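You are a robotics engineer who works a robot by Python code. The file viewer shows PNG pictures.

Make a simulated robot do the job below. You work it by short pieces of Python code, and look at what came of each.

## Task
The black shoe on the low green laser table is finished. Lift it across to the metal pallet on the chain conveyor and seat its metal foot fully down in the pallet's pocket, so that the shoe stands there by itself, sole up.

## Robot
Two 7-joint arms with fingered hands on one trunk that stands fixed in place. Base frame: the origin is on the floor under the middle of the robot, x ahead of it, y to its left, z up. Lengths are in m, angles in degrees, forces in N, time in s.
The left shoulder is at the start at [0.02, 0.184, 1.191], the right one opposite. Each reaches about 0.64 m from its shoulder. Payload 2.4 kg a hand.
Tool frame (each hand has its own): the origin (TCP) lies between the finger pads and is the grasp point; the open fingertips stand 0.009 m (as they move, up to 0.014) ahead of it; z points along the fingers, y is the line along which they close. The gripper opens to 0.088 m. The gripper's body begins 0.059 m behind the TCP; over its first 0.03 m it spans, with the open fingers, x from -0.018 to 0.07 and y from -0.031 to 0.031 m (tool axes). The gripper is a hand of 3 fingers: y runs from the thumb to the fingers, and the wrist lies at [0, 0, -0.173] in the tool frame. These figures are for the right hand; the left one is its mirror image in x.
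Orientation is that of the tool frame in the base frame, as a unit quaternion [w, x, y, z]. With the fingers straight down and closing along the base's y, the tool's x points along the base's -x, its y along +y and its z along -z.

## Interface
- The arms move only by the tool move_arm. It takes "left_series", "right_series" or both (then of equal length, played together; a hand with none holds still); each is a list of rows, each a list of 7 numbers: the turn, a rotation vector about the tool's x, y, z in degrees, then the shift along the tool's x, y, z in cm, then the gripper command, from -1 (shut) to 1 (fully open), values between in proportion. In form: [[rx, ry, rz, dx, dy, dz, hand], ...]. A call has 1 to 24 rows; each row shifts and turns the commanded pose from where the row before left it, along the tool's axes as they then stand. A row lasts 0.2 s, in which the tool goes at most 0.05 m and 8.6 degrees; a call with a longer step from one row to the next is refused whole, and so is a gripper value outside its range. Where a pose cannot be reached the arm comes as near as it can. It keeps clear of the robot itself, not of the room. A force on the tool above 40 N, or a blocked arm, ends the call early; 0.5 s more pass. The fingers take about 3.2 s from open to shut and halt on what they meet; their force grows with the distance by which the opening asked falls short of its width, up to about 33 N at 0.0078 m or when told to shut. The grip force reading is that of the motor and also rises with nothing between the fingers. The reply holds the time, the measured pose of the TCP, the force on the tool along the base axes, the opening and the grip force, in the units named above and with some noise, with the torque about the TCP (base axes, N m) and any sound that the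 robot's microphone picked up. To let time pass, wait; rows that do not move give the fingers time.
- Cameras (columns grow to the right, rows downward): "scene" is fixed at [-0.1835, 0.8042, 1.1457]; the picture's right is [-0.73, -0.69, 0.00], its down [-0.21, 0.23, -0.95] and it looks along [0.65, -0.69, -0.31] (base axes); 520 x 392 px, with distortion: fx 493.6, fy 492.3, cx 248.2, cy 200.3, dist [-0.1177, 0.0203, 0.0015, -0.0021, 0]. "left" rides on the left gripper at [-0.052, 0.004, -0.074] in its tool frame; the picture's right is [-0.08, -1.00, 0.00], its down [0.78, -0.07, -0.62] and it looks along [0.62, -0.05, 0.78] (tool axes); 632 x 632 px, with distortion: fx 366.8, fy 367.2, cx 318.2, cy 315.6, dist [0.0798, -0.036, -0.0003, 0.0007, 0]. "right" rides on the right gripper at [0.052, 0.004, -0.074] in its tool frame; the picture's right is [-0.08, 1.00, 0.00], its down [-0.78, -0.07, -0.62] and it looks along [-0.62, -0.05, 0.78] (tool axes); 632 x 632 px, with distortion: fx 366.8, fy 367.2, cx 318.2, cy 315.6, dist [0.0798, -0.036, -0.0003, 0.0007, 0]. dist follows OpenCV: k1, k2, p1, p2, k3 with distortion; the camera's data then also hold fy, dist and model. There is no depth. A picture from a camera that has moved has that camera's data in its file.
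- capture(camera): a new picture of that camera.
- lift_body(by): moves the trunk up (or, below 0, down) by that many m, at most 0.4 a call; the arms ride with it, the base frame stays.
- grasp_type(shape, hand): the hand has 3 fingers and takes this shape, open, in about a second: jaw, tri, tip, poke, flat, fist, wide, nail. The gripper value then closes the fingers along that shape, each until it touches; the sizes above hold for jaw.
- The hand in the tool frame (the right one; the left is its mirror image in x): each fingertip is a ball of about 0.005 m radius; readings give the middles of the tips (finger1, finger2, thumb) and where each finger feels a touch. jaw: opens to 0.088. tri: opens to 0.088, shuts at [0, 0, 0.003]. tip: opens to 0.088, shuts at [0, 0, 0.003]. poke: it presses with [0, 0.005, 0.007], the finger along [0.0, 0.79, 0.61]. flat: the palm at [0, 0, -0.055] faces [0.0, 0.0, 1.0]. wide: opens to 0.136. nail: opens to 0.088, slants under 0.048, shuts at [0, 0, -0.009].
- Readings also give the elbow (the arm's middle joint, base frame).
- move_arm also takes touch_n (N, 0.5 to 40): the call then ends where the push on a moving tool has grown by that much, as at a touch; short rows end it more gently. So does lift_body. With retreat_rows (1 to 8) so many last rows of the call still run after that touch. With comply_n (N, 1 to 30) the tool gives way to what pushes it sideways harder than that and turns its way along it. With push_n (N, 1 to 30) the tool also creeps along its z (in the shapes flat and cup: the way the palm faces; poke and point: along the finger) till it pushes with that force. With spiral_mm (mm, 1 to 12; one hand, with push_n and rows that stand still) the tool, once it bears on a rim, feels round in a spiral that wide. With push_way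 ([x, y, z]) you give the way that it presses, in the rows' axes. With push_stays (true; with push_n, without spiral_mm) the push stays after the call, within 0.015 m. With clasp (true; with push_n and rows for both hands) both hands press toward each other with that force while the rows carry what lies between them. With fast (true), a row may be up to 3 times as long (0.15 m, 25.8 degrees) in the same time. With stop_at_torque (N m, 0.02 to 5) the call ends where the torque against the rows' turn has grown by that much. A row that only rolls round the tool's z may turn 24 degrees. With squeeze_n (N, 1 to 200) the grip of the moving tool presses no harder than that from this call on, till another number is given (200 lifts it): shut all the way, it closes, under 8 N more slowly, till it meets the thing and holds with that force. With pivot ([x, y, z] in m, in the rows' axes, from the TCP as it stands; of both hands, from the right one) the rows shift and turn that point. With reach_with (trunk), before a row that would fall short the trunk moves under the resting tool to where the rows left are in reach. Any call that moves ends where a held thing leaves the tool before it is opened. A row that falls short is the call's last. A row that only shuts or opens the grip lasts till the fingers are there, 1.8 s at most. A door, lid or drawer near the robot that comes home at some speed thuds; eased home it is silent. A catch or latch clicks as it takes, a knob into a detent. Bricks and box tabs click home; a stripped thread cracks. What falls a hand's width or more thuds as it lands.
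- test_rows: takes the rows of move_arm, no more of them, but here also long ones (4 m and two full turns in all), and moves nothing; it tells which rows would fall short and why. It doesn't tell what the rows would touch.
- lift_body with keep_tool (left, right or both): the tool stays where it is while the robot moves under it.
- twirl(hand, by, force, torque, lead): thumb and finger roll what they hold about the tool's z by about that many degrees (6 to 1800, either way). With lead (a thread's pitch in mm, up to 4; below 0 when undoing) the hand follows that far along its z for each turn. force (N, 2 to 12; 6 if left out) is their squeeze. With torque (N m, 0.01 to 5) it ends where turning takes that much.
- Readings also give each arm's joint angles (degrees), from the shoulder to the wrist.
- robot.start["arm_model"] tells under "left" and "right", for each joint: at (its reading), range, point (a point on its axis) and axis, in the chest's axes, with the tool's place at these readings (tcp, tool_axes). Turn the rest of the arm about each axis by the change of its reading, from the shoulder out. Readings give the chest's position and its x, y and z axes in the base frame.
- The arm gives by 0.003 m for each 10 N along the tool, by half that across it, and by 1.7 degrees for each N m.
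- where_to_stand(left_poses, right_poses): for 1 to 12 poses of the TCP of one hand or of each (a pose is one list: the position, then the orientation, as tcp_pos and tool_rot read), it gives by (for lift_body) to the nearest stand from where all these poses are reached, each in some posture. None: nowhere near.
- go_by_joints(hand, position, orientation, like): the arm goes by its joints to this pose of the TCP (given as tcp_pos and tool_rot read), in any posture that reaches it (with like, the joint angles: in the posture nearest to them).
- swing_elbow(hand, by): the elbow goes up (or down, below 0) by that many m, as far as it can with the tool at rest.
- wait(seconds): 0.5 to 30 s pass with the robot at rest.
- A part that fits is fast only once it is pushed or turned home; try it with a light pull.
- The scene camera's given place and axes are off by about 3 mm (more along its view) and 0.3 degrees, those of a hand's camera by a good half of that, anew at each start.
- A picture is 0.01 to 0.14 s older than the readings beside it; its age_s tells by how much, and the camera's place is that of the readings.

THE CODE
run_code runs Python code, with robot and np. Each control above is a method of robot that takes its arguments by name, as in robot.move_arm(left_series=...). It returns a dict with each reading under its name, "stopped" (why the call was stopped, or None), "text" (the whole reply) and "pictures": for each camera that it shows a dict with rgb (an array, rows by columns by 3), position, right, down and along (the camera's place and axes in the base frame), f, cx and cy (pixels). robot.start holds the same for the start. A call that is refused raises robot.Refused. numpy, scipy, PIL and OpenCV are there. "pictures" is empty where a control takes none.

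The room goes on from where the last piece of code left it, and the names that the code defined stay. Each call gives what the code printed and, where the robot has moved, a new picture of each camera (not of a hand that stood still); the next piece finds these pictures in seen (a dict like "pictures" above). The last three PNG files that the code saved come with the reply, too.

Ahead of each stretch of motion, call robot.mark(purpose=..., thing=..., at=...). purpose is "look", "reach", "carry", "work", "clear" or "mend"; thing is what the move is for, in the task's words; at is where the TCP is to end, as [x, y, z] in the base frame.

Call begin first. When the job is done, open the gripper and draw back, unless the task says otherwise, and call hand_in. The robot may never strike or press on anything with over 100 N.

Request:
begin()

```text
The code runs in /workdir/runs/start0.
time_s: 0.0
left_tcp_pos: [0.3674, 0.2761, 0.9784]
left_tool_rot: [0.0, 0.0, 1.0, -0.001]
left_contact_force: [-0.5, -0.9, -0.6]
left_torque: [0.03, 0.01, -0.02]
left_gripper_width: 0.0881
left_grip_force: 0.1
left_shape: jaw
left_fingertips: [[-0.0081, 0.0489, 0.0028], [0.0079, 0.0499, 0.0033], [0.0006, -0.0497, 0.0033]]
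left_joint angles: [127.9, 10.7, -10.3, 90.5, 2.7, -36.6, 73.1]
left_elbow: [0.2204, 0.232, 1.3131]
right_tcp_pos: [0.276, -0.3012, 0.9842]
right_tool_rot: [0.0, 0.0, 1.0, 0.0]
right_contact_force: [-0.6, 0.2, 0.3]
right_torque: [-0.01, 0.04, 0.0]
right_gripper_width: 0.088
right_grip_force: 0.0
right_shape: jaw
right_fingertips: [[0.0081, 0.0492, 0.0036], [-0.0074, 0.0488, 0.0047], [-0.0002, -0.0497, 0.0033]]
right_joint angles: [144.4, 25.6, -12.9, 117.6, -31.1, -24.3, -87.1]
right_elbow: [0.1623, -0.292, 1.348]
trunk travel left (down, up): [-0.404, 0.426]
chest position: [0.0005, -0.0001, 1.1897]
chest axes: [[1.0, -0.0002, -0.0003], [0.0002, 1.0, 0.0], [0.0003, 0.0, 1.0]]
at 0 s; pictures: scene, right, left
```

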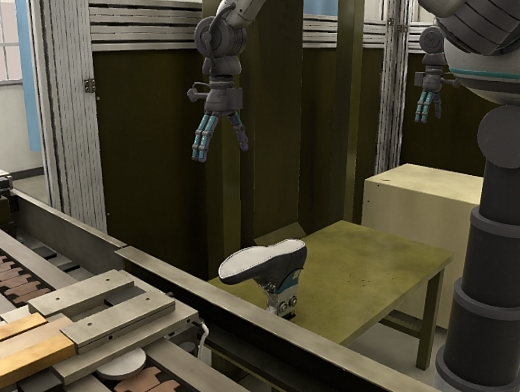

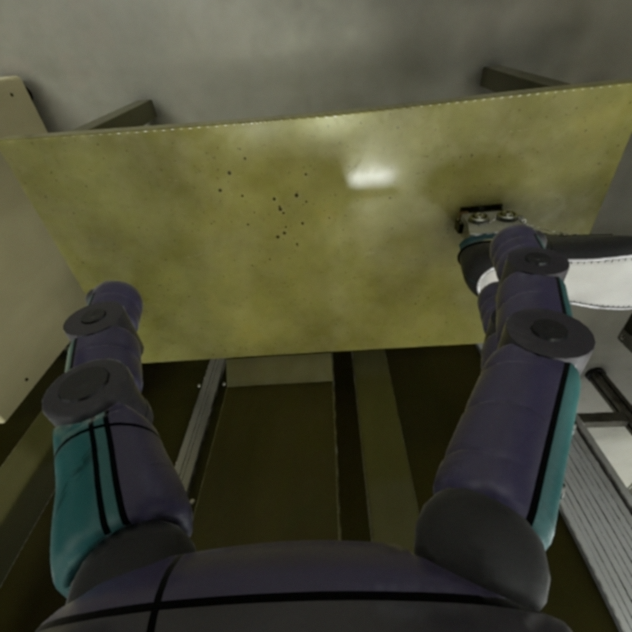

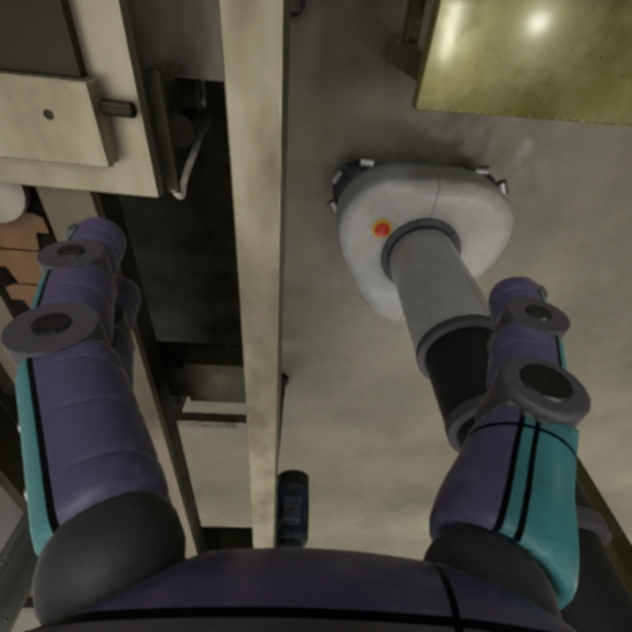

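```python
import numpy as np, cv2
from PIL import Image
print(robot.start.keys())
print(robot.start['arm_model'])
P=robot.start['pictures']
for k,v in P.items():
    print(k,{a:b for a,b in v.items() if a!='rgb'})
    Image.fromarray(v['rgb']).save(f'start_{k}.png')
im=Image.fromarray(P['scene']['rgb'])
im.resize((1560,1176),Image.LANCZOS).save('s_big.png')
im.crop((190,210,350,340)).resize((1280,1040),Image.BICUBIC).save('s_shoe.png')
im.crop((0,240,240,392)).resize((1440,912),Image.BICUBIC).save('s_pal.png')
```

```text
dict_keys(['stopped', 'text', 'time_s', 'left_tcp_pos', 'left_tool_rot', 'left_contact_force', 'left_torque', 'left_gripper_width', 'left_grip_force', 'left_shape', 'left_fingertips', 'left_joint angles', 'left_elbow', 'right_tcp_pos', 'right_tool_rot', 'right_contact_force', 'right_torque', 'right_gripper_width', 'right_grip_force', 'right_shape', 'right_fingertips', 'right_joint angles', 'right_elbow', 'trunk travel left (down, up)', 'chest position', 'chest axes', 'pictures', 'arm_model'])
{'left': {'at': [127.88, 10.74, -10.27, 90.54, 2.71, -36.6, 73.07], 'range': [[-66.0, 170.0], [-23.0, 147.0], [-147.0, 147.0], [2.0, 144.0], [-164.0, 164.0], [-115.0, 115.0], [-172.0, 172.0]], 'point': [[0.0197, 0.1232, 0.0002], [0.0197, 0.1843, 0.0002], [0.0753, 0.1977, 0.0435], [0.2203, 0.2335, 0.1237], [0.2811, 0.2507, 0.0826], [0.3668, 0.2767, -0.0379], [0.3668, 0.2767, -0.0929]], 'axis': [[0.0, -1.0, 0.0], [-0.6142, 0.0, 0.7892], [-0.7754, -0.1864, -0.6034], [-0.2543, 0.9667, 0.0281], [-0.5707, -0.1735, 0.8026], [0.2909, -0.9567, 0.0001], [-0.0004, 0.0, 1.0]], 'slides': [False, False, False, False, False, False, False], 'tcp': [0.3668, 0.2767, -0.211], 'tool_axes': [[-1.0, 0.0002, -0.0004], [0.0002, 1.0, 0.0], [0.0004, 0.0, -1.0]]}, 'right': {'at': [144.44, 25.6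, -12.93, 117.56, -31.15, -24.26, -87.06], 'range': [[-66.0, 170.0], [-23.0, 147.0], [-147.0, 147.0], [2.0, 144.0], [-164.0, 164.0], [-115.0, 115.0], [-172.0, 172.0]], 'point': [[0.0197, -0.1232, 0.0002], [0.0197, -0.1843, 0.0002], [0.0573, -0.2153, 0.0529], [0.1644, -0.293, 0.1588], [0.2145, -0.304, 0.1037], [0.2762, -0.3008, -0.0332], [0.2762, -0.3008, -0.0882]], 'axis': [[0.0, -1.0, 0.0], [0.8137, 0.0, -0.5813], [0.5243, -0.4321, 0.7338], [0.4269, 0.8789, 0.2126], [0.4107, 0.021, -0.9115], [0.0513, -0.9987, 0.0001], [0.0005, -0.0001, -1.0]], 'slides': [False, False, False, False, False, False, False], 'tcp': [0.2763, -0.3008, -0.2063], 'tool_axes': [[-1.0, 0.0, -0.0005], [0.0, 1.0, -0.0001], [0.0005, -0.0001, -1.0]]}}
scene {'position': array([-0.1835,  0.8042,  1.1457]), 'right': array([-0.7278, -0.6858,  0.    ]), 'down': array([-0.2124,  0.2255, -0.9508]), 'along': array([ 0.6521, -0.692 , -0.3098]), 'f': 493.6, 'cx': 248.2, 'cy': 200.3, 'fy': 492.3, 'dist': array([-0.1177,  0.0203,  0.0015, -0.0021,  0.    ]), 'model': 'radial', 'age_s': 0.074}
right {'position': array([ 0.2233, -0.2967,  1.0575]), 'right': array([8.690e-02, 9.962e-01, 1.000e-04]), 'down': array([ 0.7809, -0.0682,  0.6209]), 'along': array([ 0.6187, -0.0538, -0.7838]), 'f': 366.8, 'cx': 318.2, 'cy': 315.6, 'fy': 367.2, 'dist': array([ 0.0798, -0.036 , -0.0003,  0.0007,  0.    ]), 'model': 'radial', 'age_s': 0.036}
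left {'position': array([0.4184, 0.2798, 1.0532]), 'right': array([ 8.500e-02, -9.963e-01, -3.000e-04]), 'down': array([-0.7812, -0.0669,  0.6208]), 'along': array([-0.6185, -0.0525, -0.784 ]), 'f': 366.8, 'cx': 318.2, 'cy': 315.6, 'fy': 367.2, 'dist': array([ 0.0798, -0.036 , -0.0003,  0.0007,  0.    ]), 'model': 'radial', 'age_s': 0.03}
at 0 s; pictures: s_big.png, s_shoe.png, s_pal.png
```

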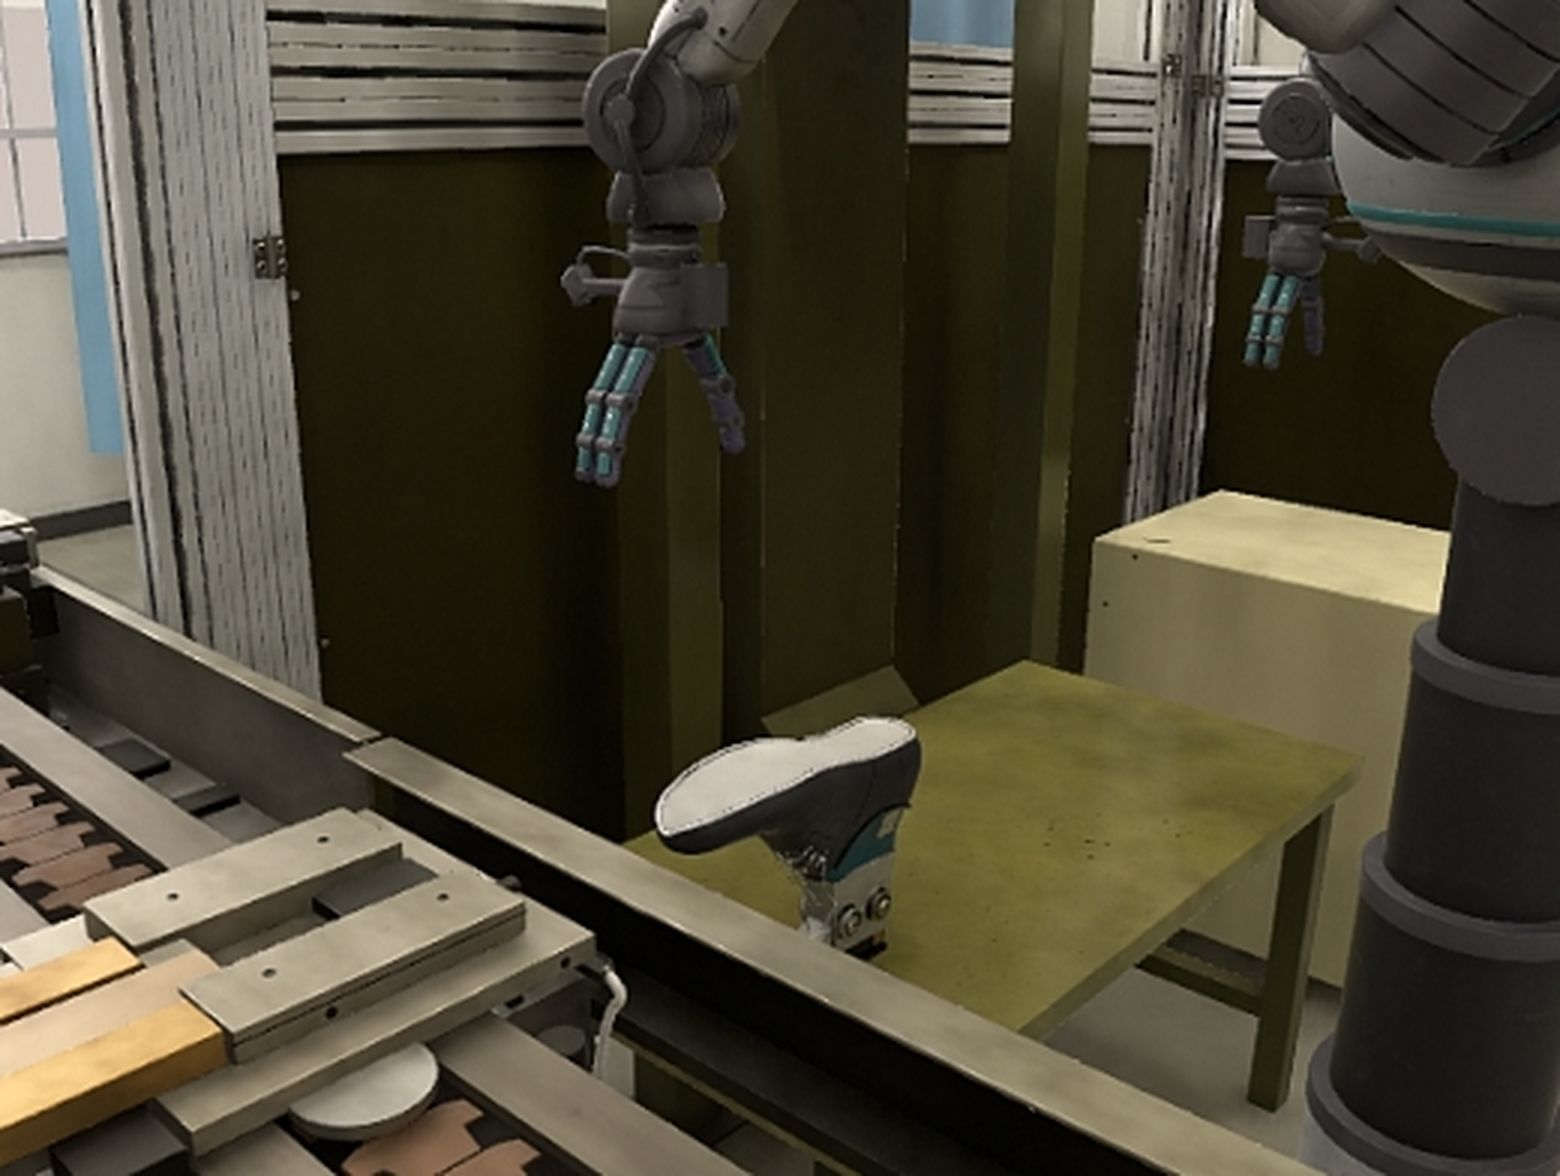

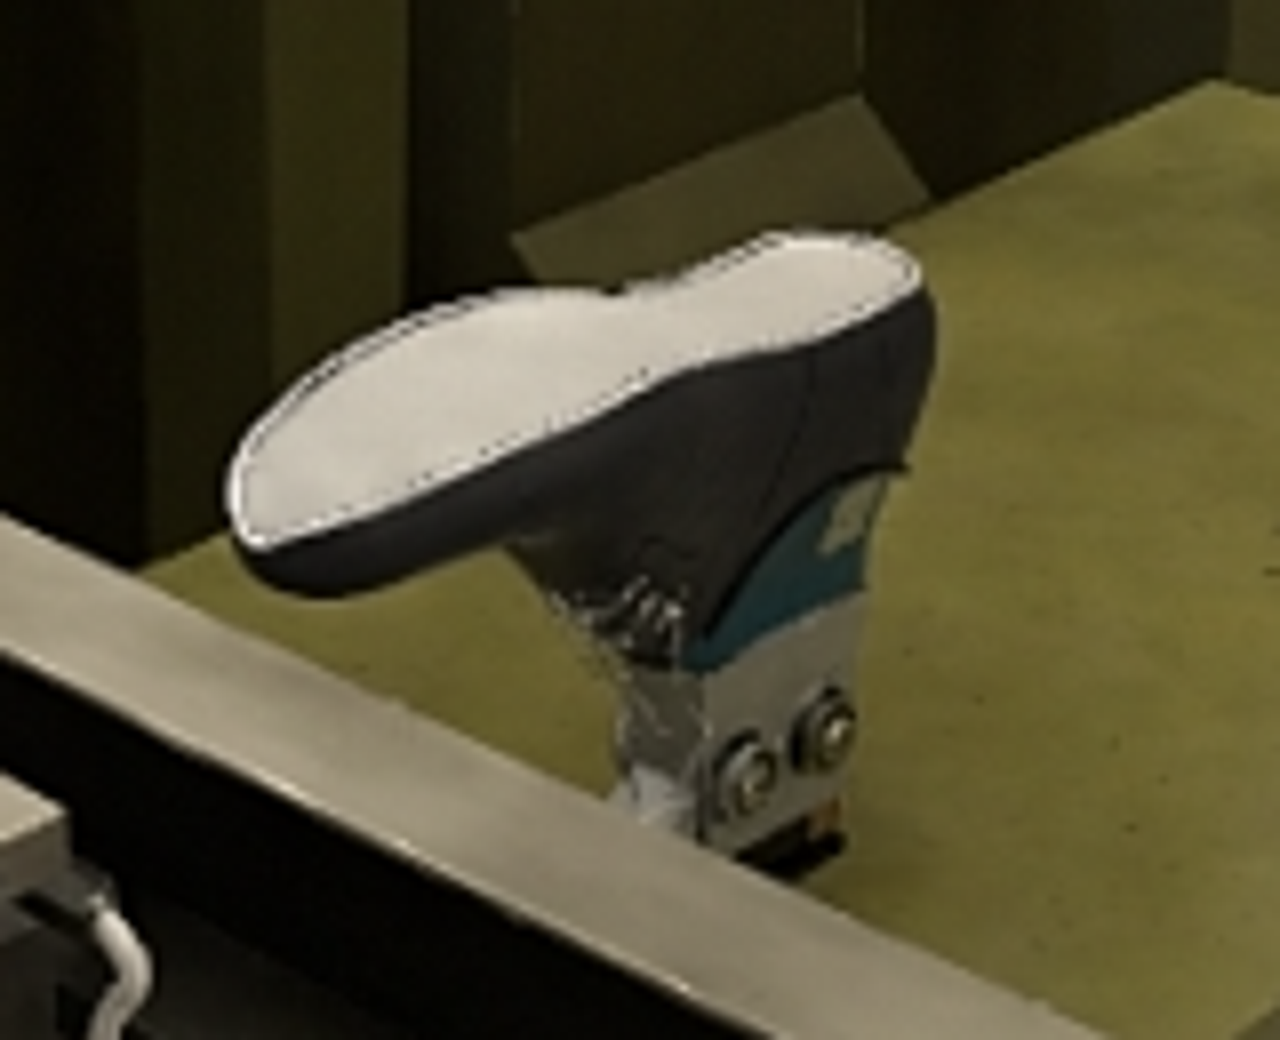

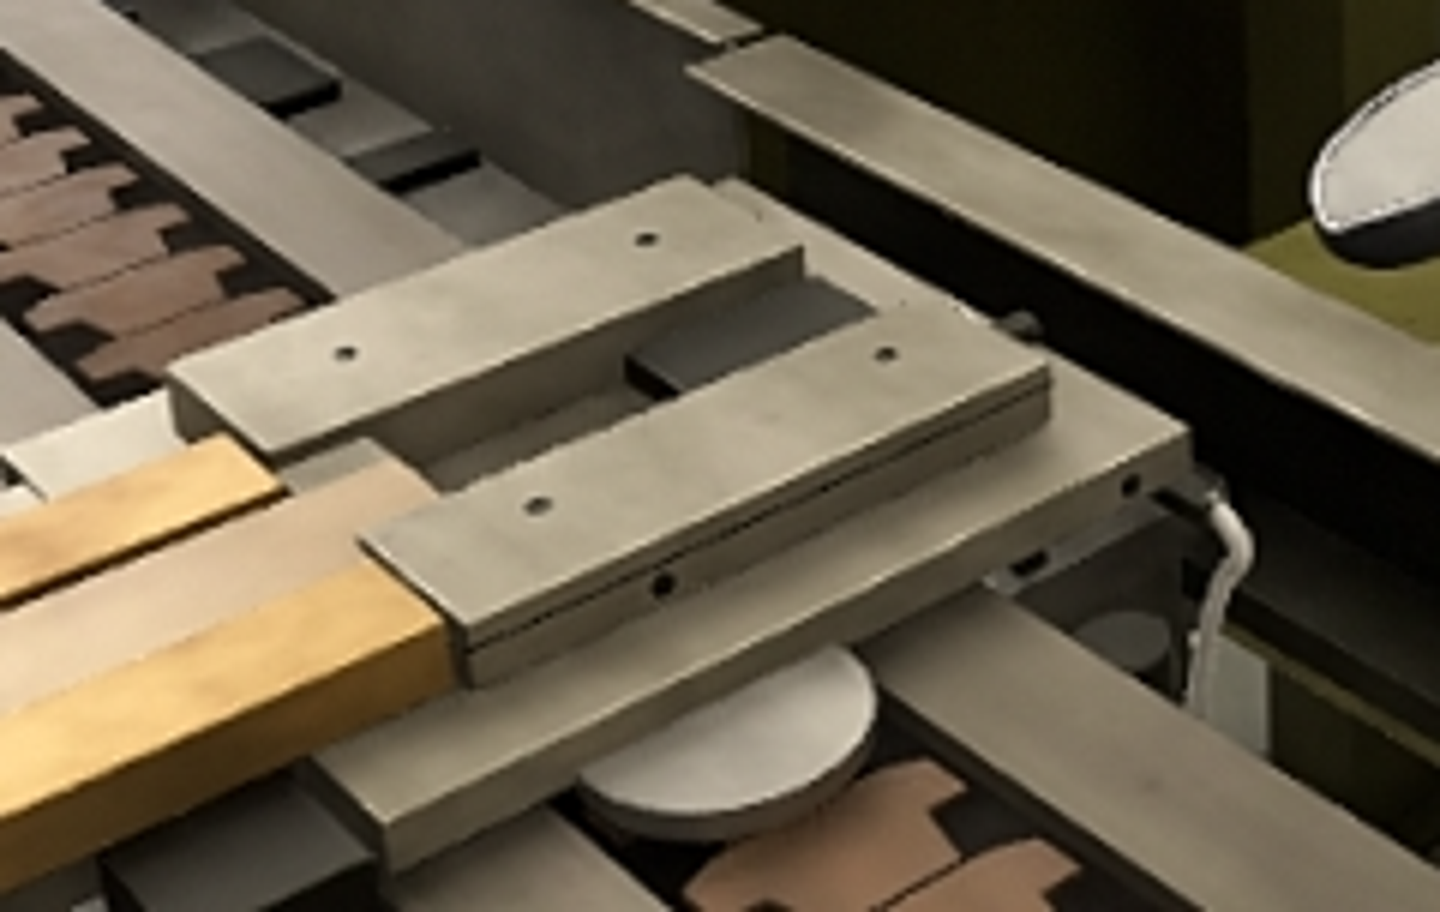

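```python
from scipy.spatial.transform import Rotation as Rot
def K(c): return np.array([[c['f'],0,c['cx']],[0,c.get('fy',c['f']),c['cy']],[0,0,1.]])
def Rc(c): return np.array([c['right'],c['down'],c['along']],float)
def ray(c,uv):
    p=cv2.undistortPointsIter(np.array([[uv]],float),K(c),np.array(c['dist'],float),None,None,(3,100,1e-9))[0,0]
    d=Rc(c).T@np.array([p[0],p[1],1.]); return np.array(c['position'],float),d/np.linalg.norm(d)
def proj(c,X):
    X=np.atleast_2d(np.array(X,float)); Xc=(X-c['position'])@Rc(c).T
    uv,_=cv2.projectPoints(Xc,np.zeros(3),np.zeros(3),K(c),np.array(c['dist'],float)); return uv[:,0,:]
def onz(c,uv,z):
    o,d=ray(c,uv); return o+d*(z-o[2])/d[2]
def tri(*obs):
    A=np.zeros((3,3));b=np.zeros(3)
    rs=[ray(c,uv) for c,uv in obs]
    for o,d in rs:
        M=np.eye(3)-np.outer(d,d);A+=M;b+=M@o
    X=np.linalg.solve(A,b)
    return X,[float(np.linalg.norm(np.cross(X-o,d))) for o,d in rs]
def crop(c,box,s,name,gain=1.0,grid=True,pts=None):
    rgb=c['rgb'] if isinstance(c,dict) else c
    im=Image.fromarray(rgb).crop(box).resize(((box[2]-box[0])*s,(box[3]-box[1])*s),Image.BICUBIC)
    a=np.array(im).astype(float)
    a=np.clip(255*(a/255)**(1/gain),0,255).astype(np.uint8).copy()
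    if grid:
        st=10 if s>=5 else 50
        for u in range((box[0]//st+1)*st,box[2],st):
            x=int((u+0.5-box[0])*s); cv2.line(a,(x,0),(x,10),(0,255,255),1); cv2.putText(a,str(u),(x-12,22),0,0.38,(0,255,255),1)
        for v in range((box[1]//st+1)*st,box[3],st):
            y=int((v+0.5-box[1])*s); cv2.line(a,(0,y),(10,y),(0,255,255),1); cv2.putText(a,str(v),(12,y+4),0,0.38,(0,255,255),1)
    if pts is not None:
        for p in pts:
            cv2.circle(a,(int((p[0]+0.5-box[0])*s),int((p[1]+0.5-box[1])*s)),2,(255,0,0),-1)
    Image.fromarray(a).save(name)
np.set_printoptions(precision=4,suppress=True)
S0,R0,L0=P['scene'],P['right'],P['left']
crop(R0,(430,170,632,350),6,'a.png',1.4)
crop(L0,(0,0,240,240),5,'b.png',1.3)
```

```text
at 0 s; pictures: a.png, b.png
```

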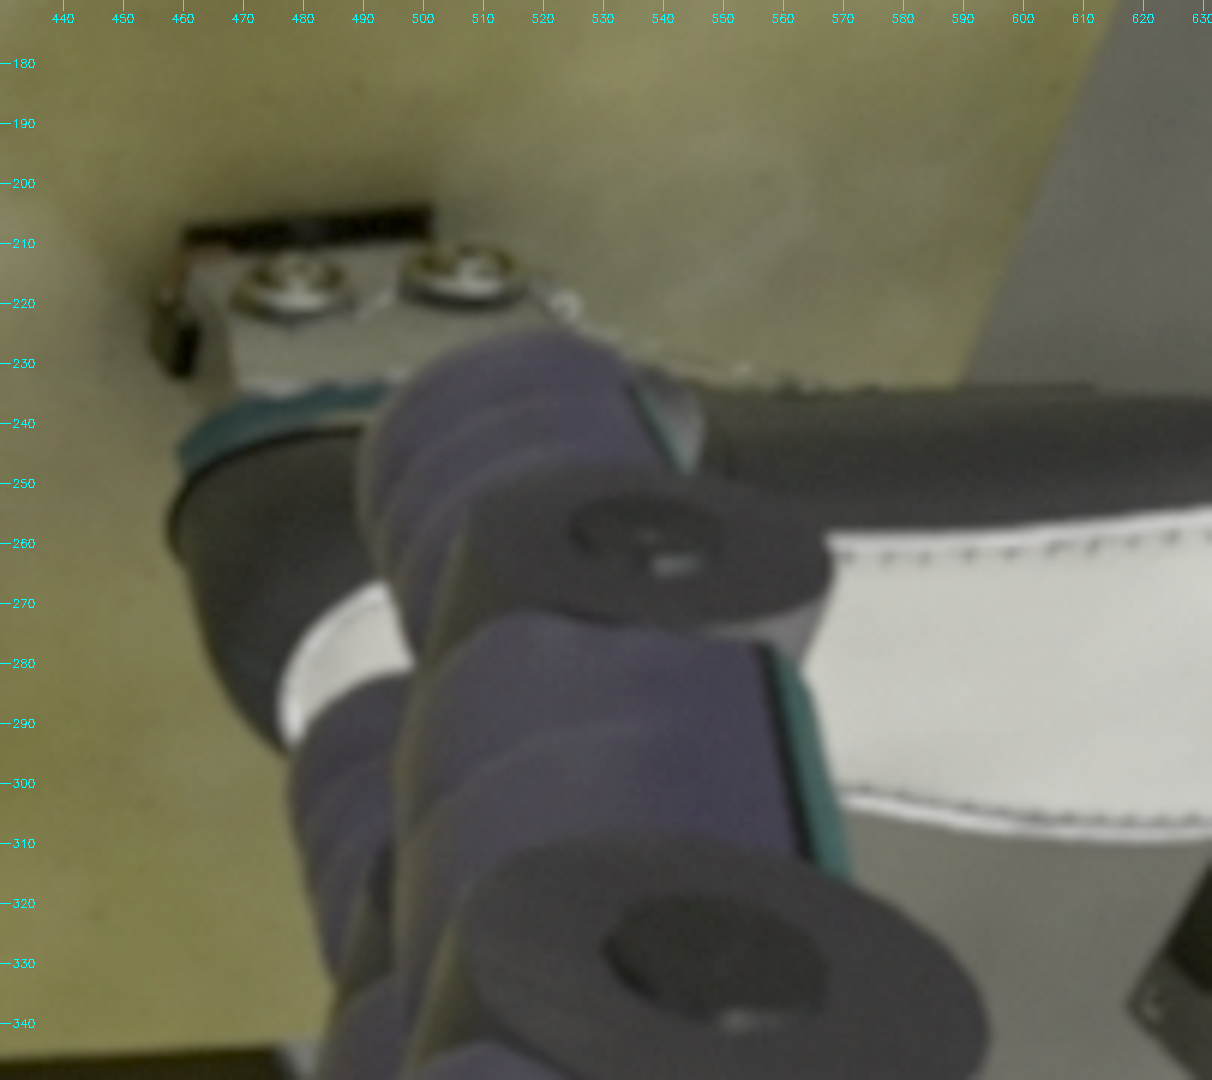

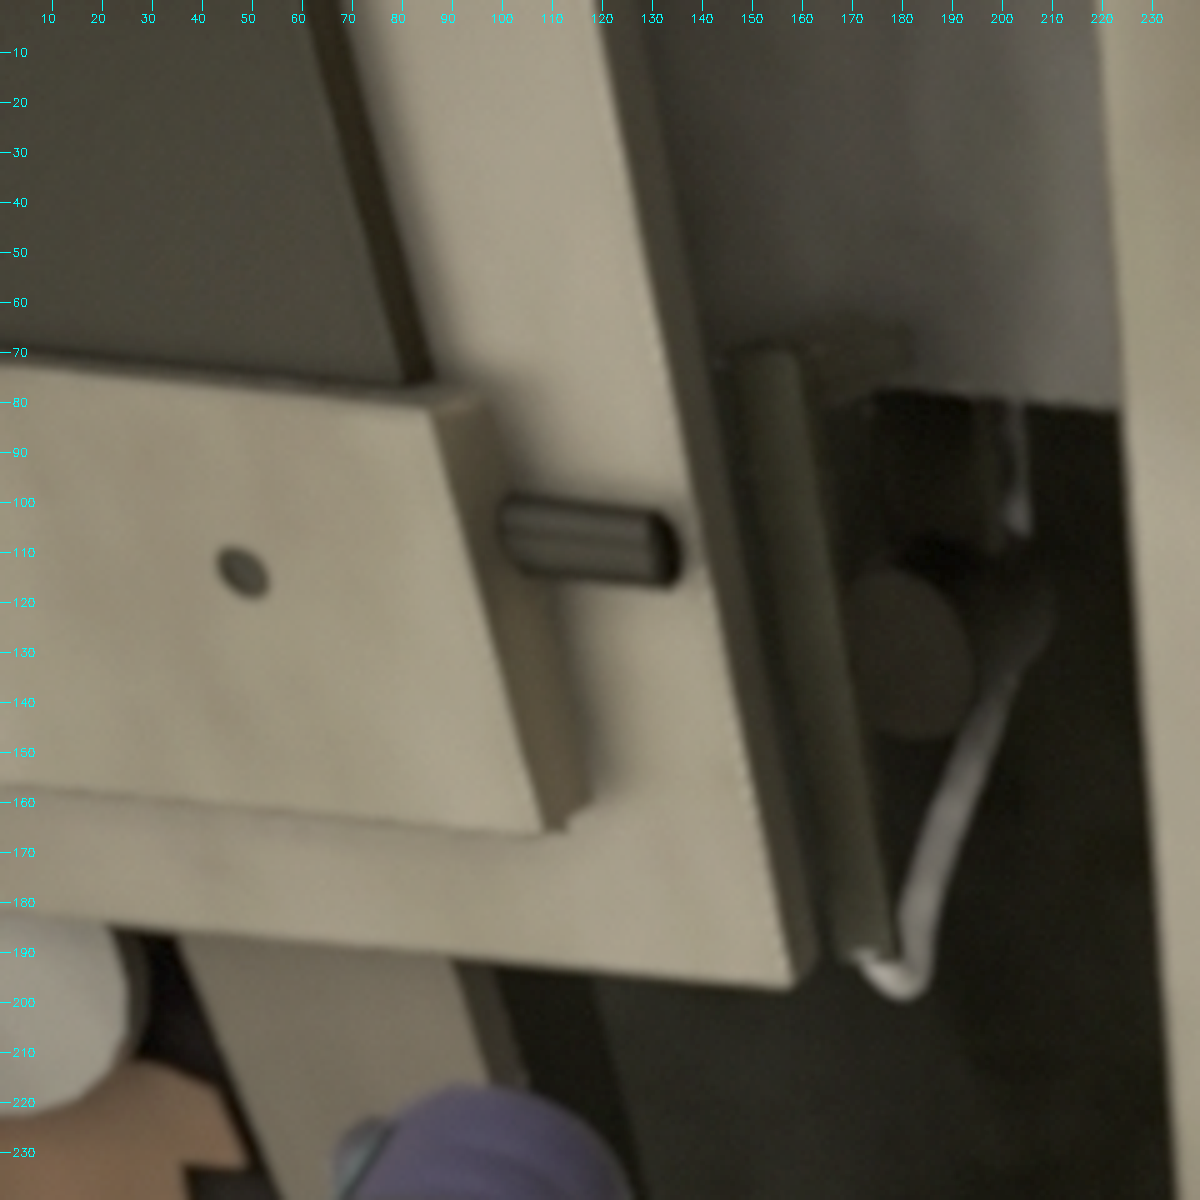

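```python
# multi-frame average of scene to cut noise
def avg(cam,n=8):
    cs=[robot.capture(camera=cam)['pictures'][cam] for _ in range(n)]
    c=dict(cs[-1]); c['rgb']=np.clip(np.mean([x['rgb'].astype(float) for x in cs],0)+.5,0,255).astype(np.uint8)
    for k in ['position','right','down','along']: c[k]=np.mean([x[k] for x in cs],0)
    return c
r=robot.capture(camera='scene'); print(r['text'])
def sp(x,y): return (x/6-0.5, 240+y/6-0.5)
def ss(x,y): return (190+x/8-0.5,210+y/8-0.5)
def lb(x,y): return (x/5-.5,y/5-.5)
def ra(x,y): return (430+x/6-.5,170+y/6-.5)
print('hole',tri((S0,sp(886,353)),(L0,lb(243,573))))
print('plate corner',tri((S0,sp(1048,362)),(L0,lb(545,832))))
print('base corner',tri((S0,sp(1186,428)),(L0,lb(790,988))))
print('bolt heel',tri((S0,ss(828,733)),(R0,ra(297,272))))
print('bolt toe',tri((S0,ss(750,778)),(R0,ra(468,260))))
print('foot corner',tri((S0,ss(845,850)),(R0,ra(184,228))))
print('table corner',tri((S0,(453.5,252)),(R0,(0,140))))
```

```text
taken
hole (array([0.3558, 0.4442, 0.7895]), [0.0010666590550944149, 0.0010666590550943793])
plate corner (array([0.3272, 0.417 , 0.7874]), [0.0012091172572314306, 0.0012091172572314317])
base corner (array([0.3018, 0.3955, 0.7705]), [0.001500313208680133, 0.0015003132086801132])
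bolt heel (array([ 0.4813, -0.0716,  0.5189]), [0.005165064486862922, 0.005165064486863241])
bolt toe (array([ 0.4808, -0.0314,  0.5206]), [0.004403649166620889, 0.004403649166620714])
foot corner (array([ 0.4856, -0.0853,  0.4704]), [0.0026896169658155848, 0.0026896169658154833])
table corner (array([ 0.3299, -0.757 ,  0.4776]), [0.005081212618015218, 0.005081212618015358])
at 0 s; pictures: none, as the robot has not moved
```

```python
S1=avg('scene',12)
print(np.abs(S1['rgb'].astype(int)-S0['rgb']).mean())
for n,p in dict(nearA=(1048,362),nearB=(468,630),nearC=(360,540),nearD=(935,285),farA=(803,243),farB=(268,455),farC=(168,370),farD=(688,176),h1=(886,353),h2=(538,504),h3=(646,239),h4=(345,353)).items():
    print(n,onz(S0,sp(*p),0.788))
crop(S1,(20,255,200,375),8,'a.png',1.2)
crop(S1,(205,225,325,330),12,'b.png',1.5)
```

```text
0.5924417844060701
nearA [0.3274 0.4184 0.788 ]
nearB [0.3255 0.574  0.788 ]
nearC [0.3735 0.574  0.788 ]
nearD [0.3791 0.4136 0.788 ]
farA [0.4229 0.4237 0.788 ]
farB [0.422  0.5725 0.788 ]
farC [0.4774 0.5724 0.788 ]
farD [0.4795 0.4229 0.788 ]
h1 [0.3593 0.4431 0.788 ]
h2 [0.3588 0.5384 0.788 ]
h3 [0.4546 0.4515 0.788 ]
h4 [0.4543 0.5371 0.788 ]
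at 0 s; pictures: a.png, b.png
```

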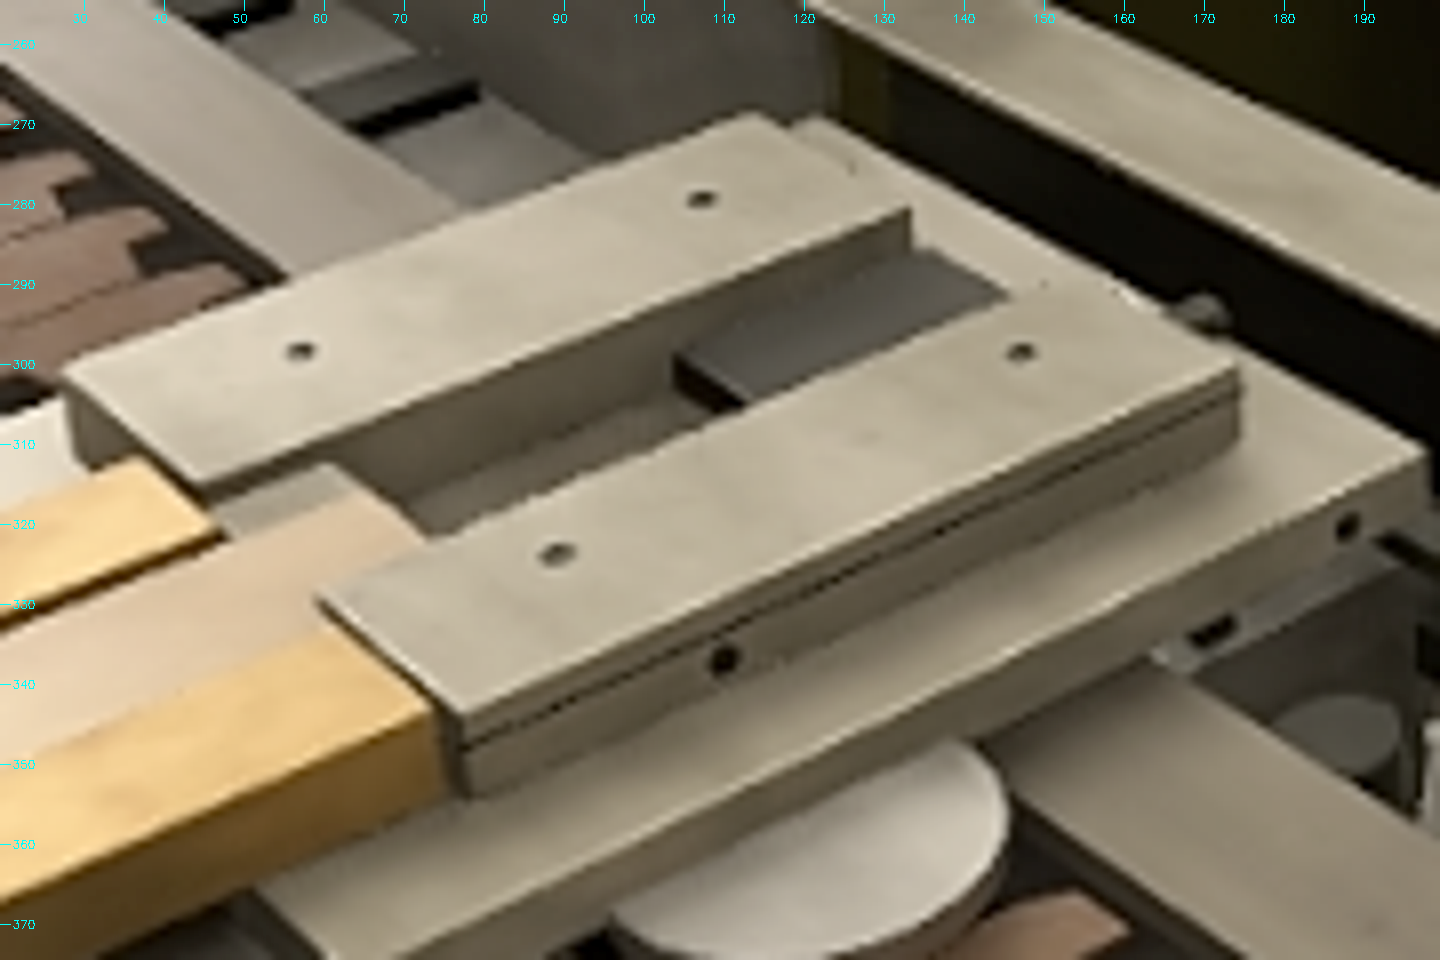

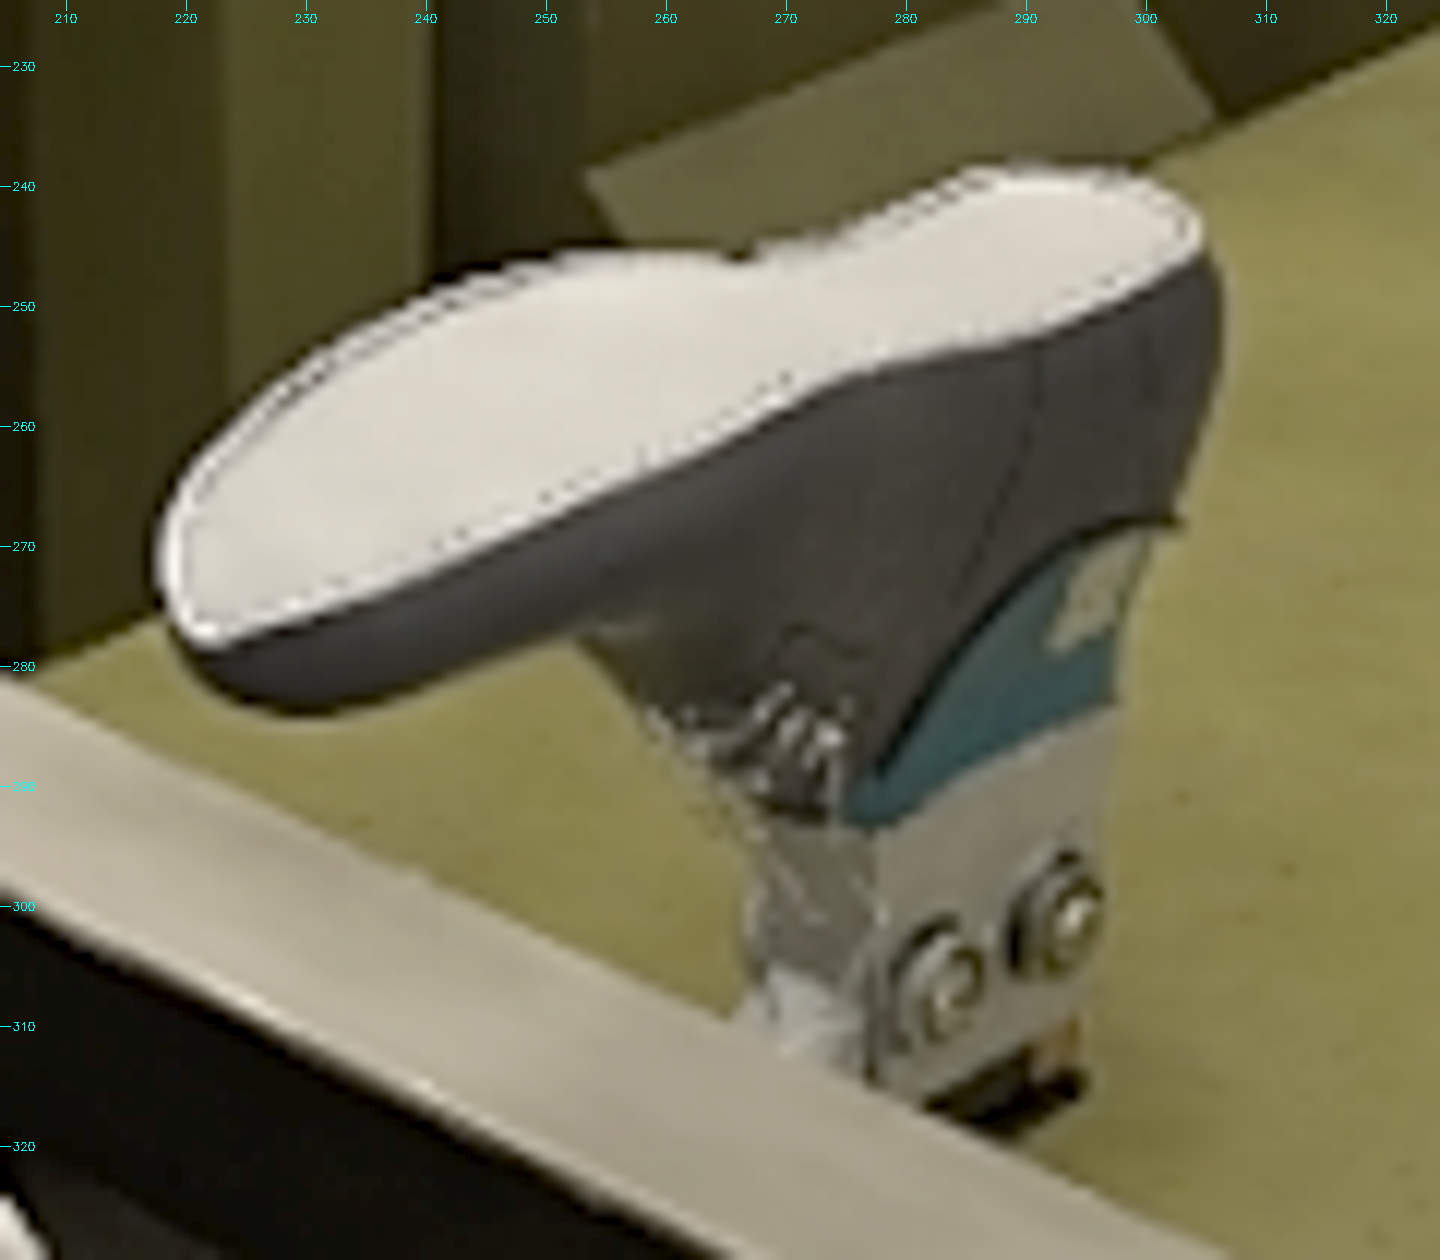

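```python
def sb(x,y): return (205+x/12-.5,225+y/12-.5)
def onplane(c,uv,n,d0):
    o,d=ray(c,uv); n=np.array(n,float); return o+d*(d0-o@n)/(d@n)
sole_s=[(205,645),(160,560),(200,460),(320,350),(480,275),(600,252),(740,262),(850,228),(990,165),(1100,168),(1180,195),(1205,235),(1150,285),(1040,335),(860,375),(700,455),(550,515),(380,595)]
sole_r=[(390,582),(320,625),(282,700),(295,745),(830,535),(1000,527),(1210,508),(845,808),(1000,832),(1200,838)]
import matplotlib; matplotlib.use('Agg'); import matplotlib.pyplot as plt
fig,ax=plt.subplots(1,4,figsize=(16,9))
for a,z in zip(ax,[0.655,0.665,0.675,0.685]):
    A=np.array([onz(S0,sb(*p),z) for p in sole_s]);B=np.array([onz(R0,ra(*p),z) for p in sole_r])
    a.plot(A[:,0],A[:,1],'b.-');a.plot(B[:,0],B[:,1],'ro');a.set_aspect('equal');a.grid();a.set_title(z)
plt.savefig('a.png')
for p in [(184,228),(432,203),(170,378),(195,375),(155,335)]: print(onz(R0,ra(*p),0.472))
for p in [(0,140),(632,83),(300,118),(140,362),(480,345),(590,233),(615,172)]: print('tabR',onz(R0,p,0.472))
for p in [(416,107),(632,124),(440,0)]: print('tabL',onz(L0,p,0.472))
for p in [(453.5,252),(342,220),(340,344),(208,280)]: print('tabS',onz(S0,p,0.472))
# rail
for z in [0.76,0.78,0.8]:
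  print(z,[onz(S0,p,z) for p in [(115,251),(130,246),(425,391),(385,391)]],[onz(L0,p,z) for p in [(220,0),(285,0),(250,500),(275,500)]])
```

```text
Traceback (most recent call last):
  File "code5", line 7, in <module>
    import matplotlib; matplotlib.use('Agg'); import matplotlib.pyplot as plt
    ^^^^^^^^^^^^^^^^^
ModuleNotFoundError: No module named 'matplotlib'
at 0 s; pictures: none, as the robot has not moved
```

```python
def ortho(c,z,xr,yr,res=0.0005,gain=1.0):
    # image: right = -y, up = +x
    xs=np.arange(xr[1],xr[0],-res); ys=np.arange(yr[1],yr[0],-res)
    X,Y=np.meshgrid(xs,ys,indexing='ij')
    uv=proj(c,np.c_[X.ravel(),Y.ravel(),np.full(X.size,z)]).reshape(X.shape+(2,)).astype(np.float32)
    a=cv2.remap(c['rgb'],uv[...,0],uv[...,1],cv2.INTER_CUBIC)
    a=np.clip(255*(a/255.)**(1/gain),0,255).astype(np.uint8)
    st=0.02 if res>0.00025 else 0.01
    for x in np.arange(np.ceil(xr[0]/st)*st,xr[1],st):
        i=int(round((xr[1]-x)/res)); cv2.line(a,(0,i),(12,i),(0,255,255),1); cv2.putText(a,'%.2f'%x,(14,i+4),0,0.4,(0,255,255),1)
    for y in np.arange(np.ceil(yr[0]/st)*st,yr[1],st):
        j=int(round((yr[1]-y)/res)); cv2.line(a,(j,0),(j,12),(0,255,255),1); cv2.putText(a,'%.2f'%y,(j-15,24),0,0.35,(0,255,255),1)
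    return a
rows=[]
for z in [0.655,0.665,0.675,0.685]:
    a=ortho(S1,z,(0.43,0.58),(-0.16,0.22));b=ortho(R0,z,(0.43,0.58),(-0.16,0.22))
    m=a.copy(); m[...,0]=b[...,0]; rows.append(m)
Image.fromarray(np.vstack(rows)).save('a.png')
for p in [(184,228),(432,203),(170,378),(195,375),(155,335)]: print(onz(R0,ra(*p),0.472))
for p in [(0,140),(632,83),(300,118),(140,362),(480,345),(590,233),(615,172)]: print('tabR',onz(R0,p,0.472))
for p in [(416,107),(632,124),(440,0)]: print('tabL',onz(L0,p,0.472))
for p in [(453.5,252),(342,220),(340,344),(208,280)]: print('tabS',onz(S0,p,0.472))
for z in [0.76,0.78,0.8]:
  print(z,[onz(S0,p,z) for p in [(115,251),(130,246),(425,391),(385,391)]],[onz(L0,p,z) for p in [(220,0),(285,0),(250,500),(275,500)]])
```

```text
[ 0.4821 -0.0871  0.472 ]
[ 0.4818 -0.0231  0.472 ]
[ 0.5262 -0.084   0.472 ]
[ 0.526  -0.0772  0.472 ]
[ 0.5126 -0.0901  0.472 ]
tabR [ 0.3263 -0.7638  0.472 ]
tabR [0.3328 0.1082 0.472 ]
tabR [ 0.33   -0.3317  0.472 ]
tabR [ 0.782  -0.7429  0.472 ]
tabR [0.7956 0.0011 0.472 ]
tabR [0.5491 0.133  0.472 ]
tabR [0.4496 0.1327 0.472 ]
tabL [0.334  0.1385 0.472 ]
tabL [ 0.334  -0.1635  0.472 ]
tabL [0.4422 0.1388 0.472 ]
tabS [ 0.3385 -0.7668  0.472 ]
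tabS [ 0.7932 -0.7717  0.472 ]
tabS [ 0.3314 -0.0561  0.472 ]
tabS [ 0.7992 -0.0658  0.472 ]
0.76 [array([0.5984, 0.3489, 0.76  ]), array([0.5981, 0.3147, 0.76  ]), array([-0.0177,  0.3259,  0.76  ]), array([0.0183, 0.3568, 0.76  ])] [array([0.4196, 0.3385, 0.76  ]), array([0.423 , 0.3002, 0.76  ]), array([-0.2069,  0.339 ,  0.76  ]), array([-0.2041,  0.2982,  0.76  ])]
0.78 [array([0.5579, 0.3725, 0.78  ]), array([0.5575, 0.3401, 0.78  ]), array([-0.0263,  0.3507,  0.78  ]), array([0.0078, 0.38  , 0.78  ])] [array([0.4195, 0.3345, 0.78  ]), array([0.4227, 0.2988, 0.78  ]), array([-0.1642,  0.335 ,  0.78  ]), array([-0.1616,  0.2969,  0.78  ])]
0.8 [array([0.5173, 0.3961, 0.8   ]), array([0.517 , 0.3655, 0.8   ]), array([-0.0349,  0.3755,  0.8   ]), array([-0.0026,  0.4032,  0.8   ])] [array([0.4194, 0.3305, 0.8   ]), array([0.4224, 0.2974, 0.8   ]), array([-0.1216,  0.331 ,  0.8   ]), array([-0.1191,  0.2957,  0.8   ])]
at 0 s; pictures: a.png
```

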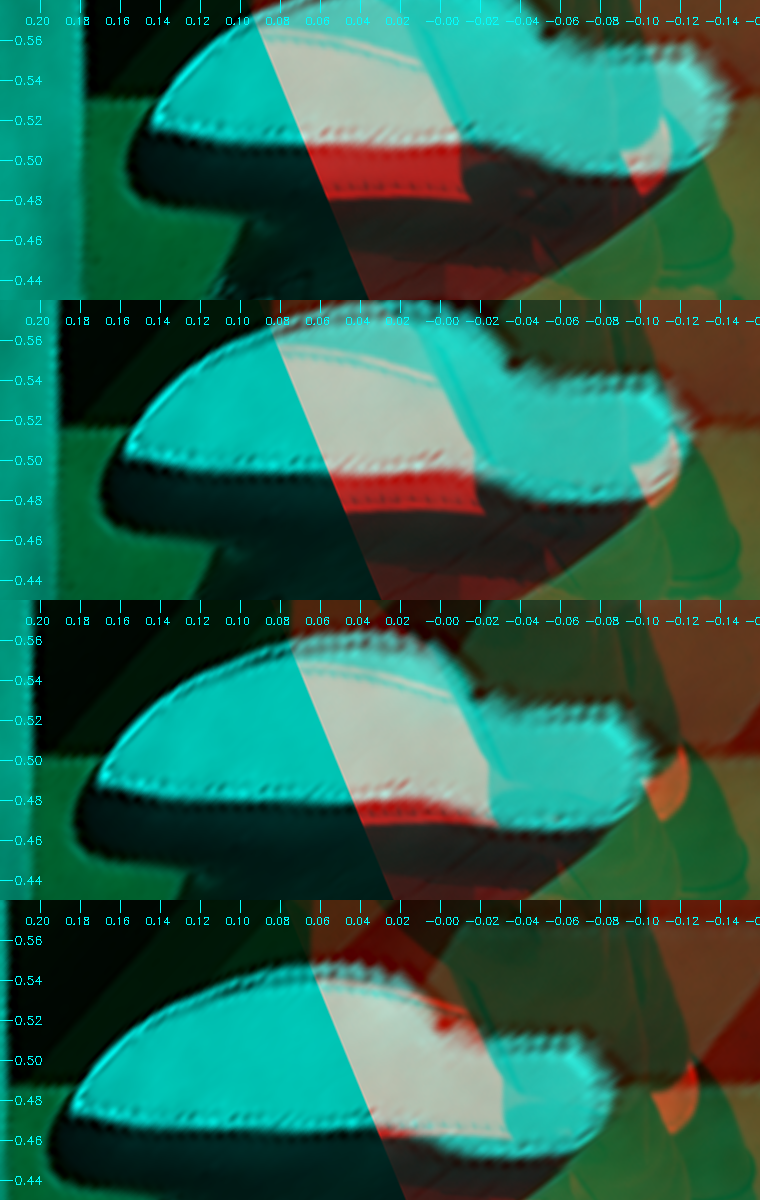

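```python
for n,p in dict(topheel=(1120,705),toptoe=(880,832),botheel=(1085,1015),bottoe=(872,1090),footheel=(1085,1090),tealtop=(1150,525),b1=(1075,915),b2=(950,990)).items():
    print(n,onplane(S0,sb(*p),[1,0,0],0.486),onplane(S0,sb(*p),[1,0,0],0.48))
print('far', onplane(S0,sb(755,830),[0,1,0],-0.012))
for n,p in dict(topheel=(240,390),botheel=(185,255),bottoe=(440,238),b1=(297,272),b2=(468,260),toe=(560,320)).items():
    print(n,onplane(R0,ra(*p),[1,0,0],0.486))
def quat(R):
    q=Rot.from_matrix(R).as_quat(); return [q[3],q[0],q[1],q[2]]
def mat(q): return Rot.from_quat([q[1],q[2],q[3],q[0]]).as_matrix()
def Rside(pitch,yaw=0):
    p=np.radians(pitch); z=np.array([np.cos(p),0,-np.sin(p)]); y=np.array([0,1.,0]); x=np.cross(y,z)
    return Rot.from_euler('z',yaw,degrees=True).as_matrix()@np.c_[x,y,z]
for pitch,zg in [(0,0.555),(5,0.555),(10,0.555),(15,0.555),(55,0.635),(60,.635),(90,.635)]:
    R=Rside(pitch)
    a=robot.where_to_stand(left_poses=[[0.505,-0.05,zg]+quat(R)])
    b=robot.where_to_stand(left_poses=[[0.40,0.51,zg+0.3]+quat(R),[0.40,0.51,zg+0.36]+quat(R)])
    print(pitch,a['text'],'|',b['text'])
```

```text
topheel [ 0.486  -0.0881  0.5649] [ 0.48   -0.0801  0.5702]
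toptoe [ 0.486  -0.0101  0.5664] [ 0.48   -0.0028  0.5716]
botheel [ 0.486  -0.0802  0.494 ] [ 0.48   -0.0722  0.4999]
bottoe [ 0.486  -0.0096  0.5071] [ 0.48   -0.0023  0.5128]
footheel [ 0.486  -0.0812  0.4751] [ 0.48   -0.0733  0.4812]
tealtop [ 0.486  -0.0961  0.6039] [ 0.48   -0.088   0.6087]
b1 [ 0.486  -0.0753  0.5203] [ 0.48   -0.0674  0.5259]
b2 [ 0.486  -0.034   0.5199] [ 0.48   -0.0265  0.5255]
far [ 0.5207 -0.012   0.5531]
topheel [ 0.486  -0.0985  0.5591]
botheel [ 0.486  -0.0886  0.4803]
bottoe [ 0.486  -0.0249  0.4848]
b1 [ 0.486  -0.0651  0.4972]
b2 [ 0.486  -0.0234  0.4996]
toe [ 0.486  -0.0165  0.5379]
0 by: None | by: -0.3
5 by: None | by: -0.3
10 by: None | by: -0.3
15 by: -0.4 | by: -0.2
55 by: None | by: -0.1
60 by: None | by: None
90 by: None | by: None
at 0 s; pictures: scene
```

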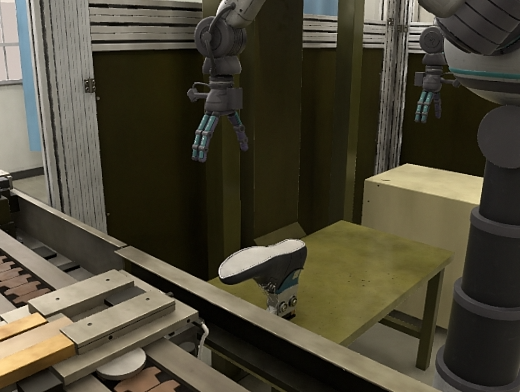

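```python
AM=robot.start['arm_model']['left']
def fk(q,chest=(0,0,1.1897),M=AM):
    R=np.eye(3);t=np.zeros(3);pts=[]
    for i in range(7):
        p=np.array(M['point'][i]);a=np.array(M['axis'][i]);a=a/np.linalg.norm(a)
        pts.append(R@p+t+chest)
        Ri=Rot.from_rotvec(a*np.radians(q[i]-M['at'][i])).as_matrix()
        t=t+R@(p-Ri@p);R=R@Ri
    return R@np.array(M['tcp'])+t+chest,R@np.array(M['tool_axes']).T,np.array(pts)
sh=np.array([0.0202,0.1843,0.79])
for zg in [0.555,0.57,0.585]:
  for yaw in [0,-10,-20]:
    out=[]
    for pitch in [0,5,10,15,20]:
        R=Rside(pitch,yaw); T=np.array([0.503,-0.05,zg])
        a=robot.where_to_stand(left_poses=[list(T)+quat(R)])
        out.append((pitch,a['text'][4:],round(float(np.linalg.norm(T-0.173*R[:,2]-sh)),3)))
    print(zg,yaw,out)
for e in [2,10,20,30,40]:
    q=list(AM['at']);q[3]=e;_,_,pts=fk(q);print(e,np.linalg.norm(pts[5]-pts[1]))
```

```text
0.555 0 [(0, 'None', 0.454), (5, 'None', 0.447), (10, 'None', 0.441), (15, '-0.4', 0.437), (20, '-0.4', 0.434)]
0.555 -10 [(0, 'None', 0.441), (5, '-0.4', 0.434), (10, '-0.4', 0.428), (15, '-0.4', 0.424), (20, '-0.4', 0.421)]
0.555 -20 [(0, '-0.4', 0.434), (5, '-0.4', 0.427), (10, '-0.4', 0.421), (15, '-0.4', 0.417), (20, '-0.4', 0.414)]
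0.57 0 [(0, 'None', 0.446), (5, 'None', 0.44), (10, '-0.4', 0.434), (15, '-0.4', 0.43), (20, '-0.4', 0.428)]
0.57 -10 [(0, '-0.4', 0.433), (5, '-0.4', 0.426), (10, '-0.4', 0.421), (15, '-0.4', 0.417), (20, '-0.4', 0.415)]
0.57 -20 [(0, '-0.4', 0.426), (5, '-0.4', 0.419), (10, '-0.4', 0.414), (15, '-0.4', 0.41), (20, '-0.4', 0.408)]
0.585 0 [(0, '-0.4', 0.439), (5, '-0.4', 0.433), (10, '-0.4', 0.428), (15, '-0.4', 0.425), (20, '-0.4', 0.423)]
0.585 -10 [(0, '-0.4', 0.426), (5, '-0.4', 0.419), (10, '-0.4', 0.414), (15, '-0.4', 0.411), (20, '-0.4', 0.41)]
0.585 -20 [(0, '-0.4', 0.419), (5, '-0.4', 0.412), (10, '-0.4', 0.407), (15, '-0.4', 0.404), (20, '-0.4', 0.403)]
2 0.46087698624703727
10 0.46285003275788267
20 0.4621501856024011
30 0.4579386388714699
40 0.4502476001121988
at 0 s; pictures: scene
```

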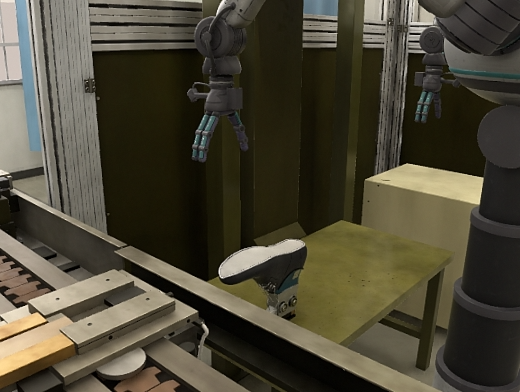

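```python
crop(S1,(175,0,275,170),8,'a.png',1.8)
crop(L0,(400,250,632,632),3,'b.png',1.6)
```

```text
at 0 s; pictures: a.png, b.png
```

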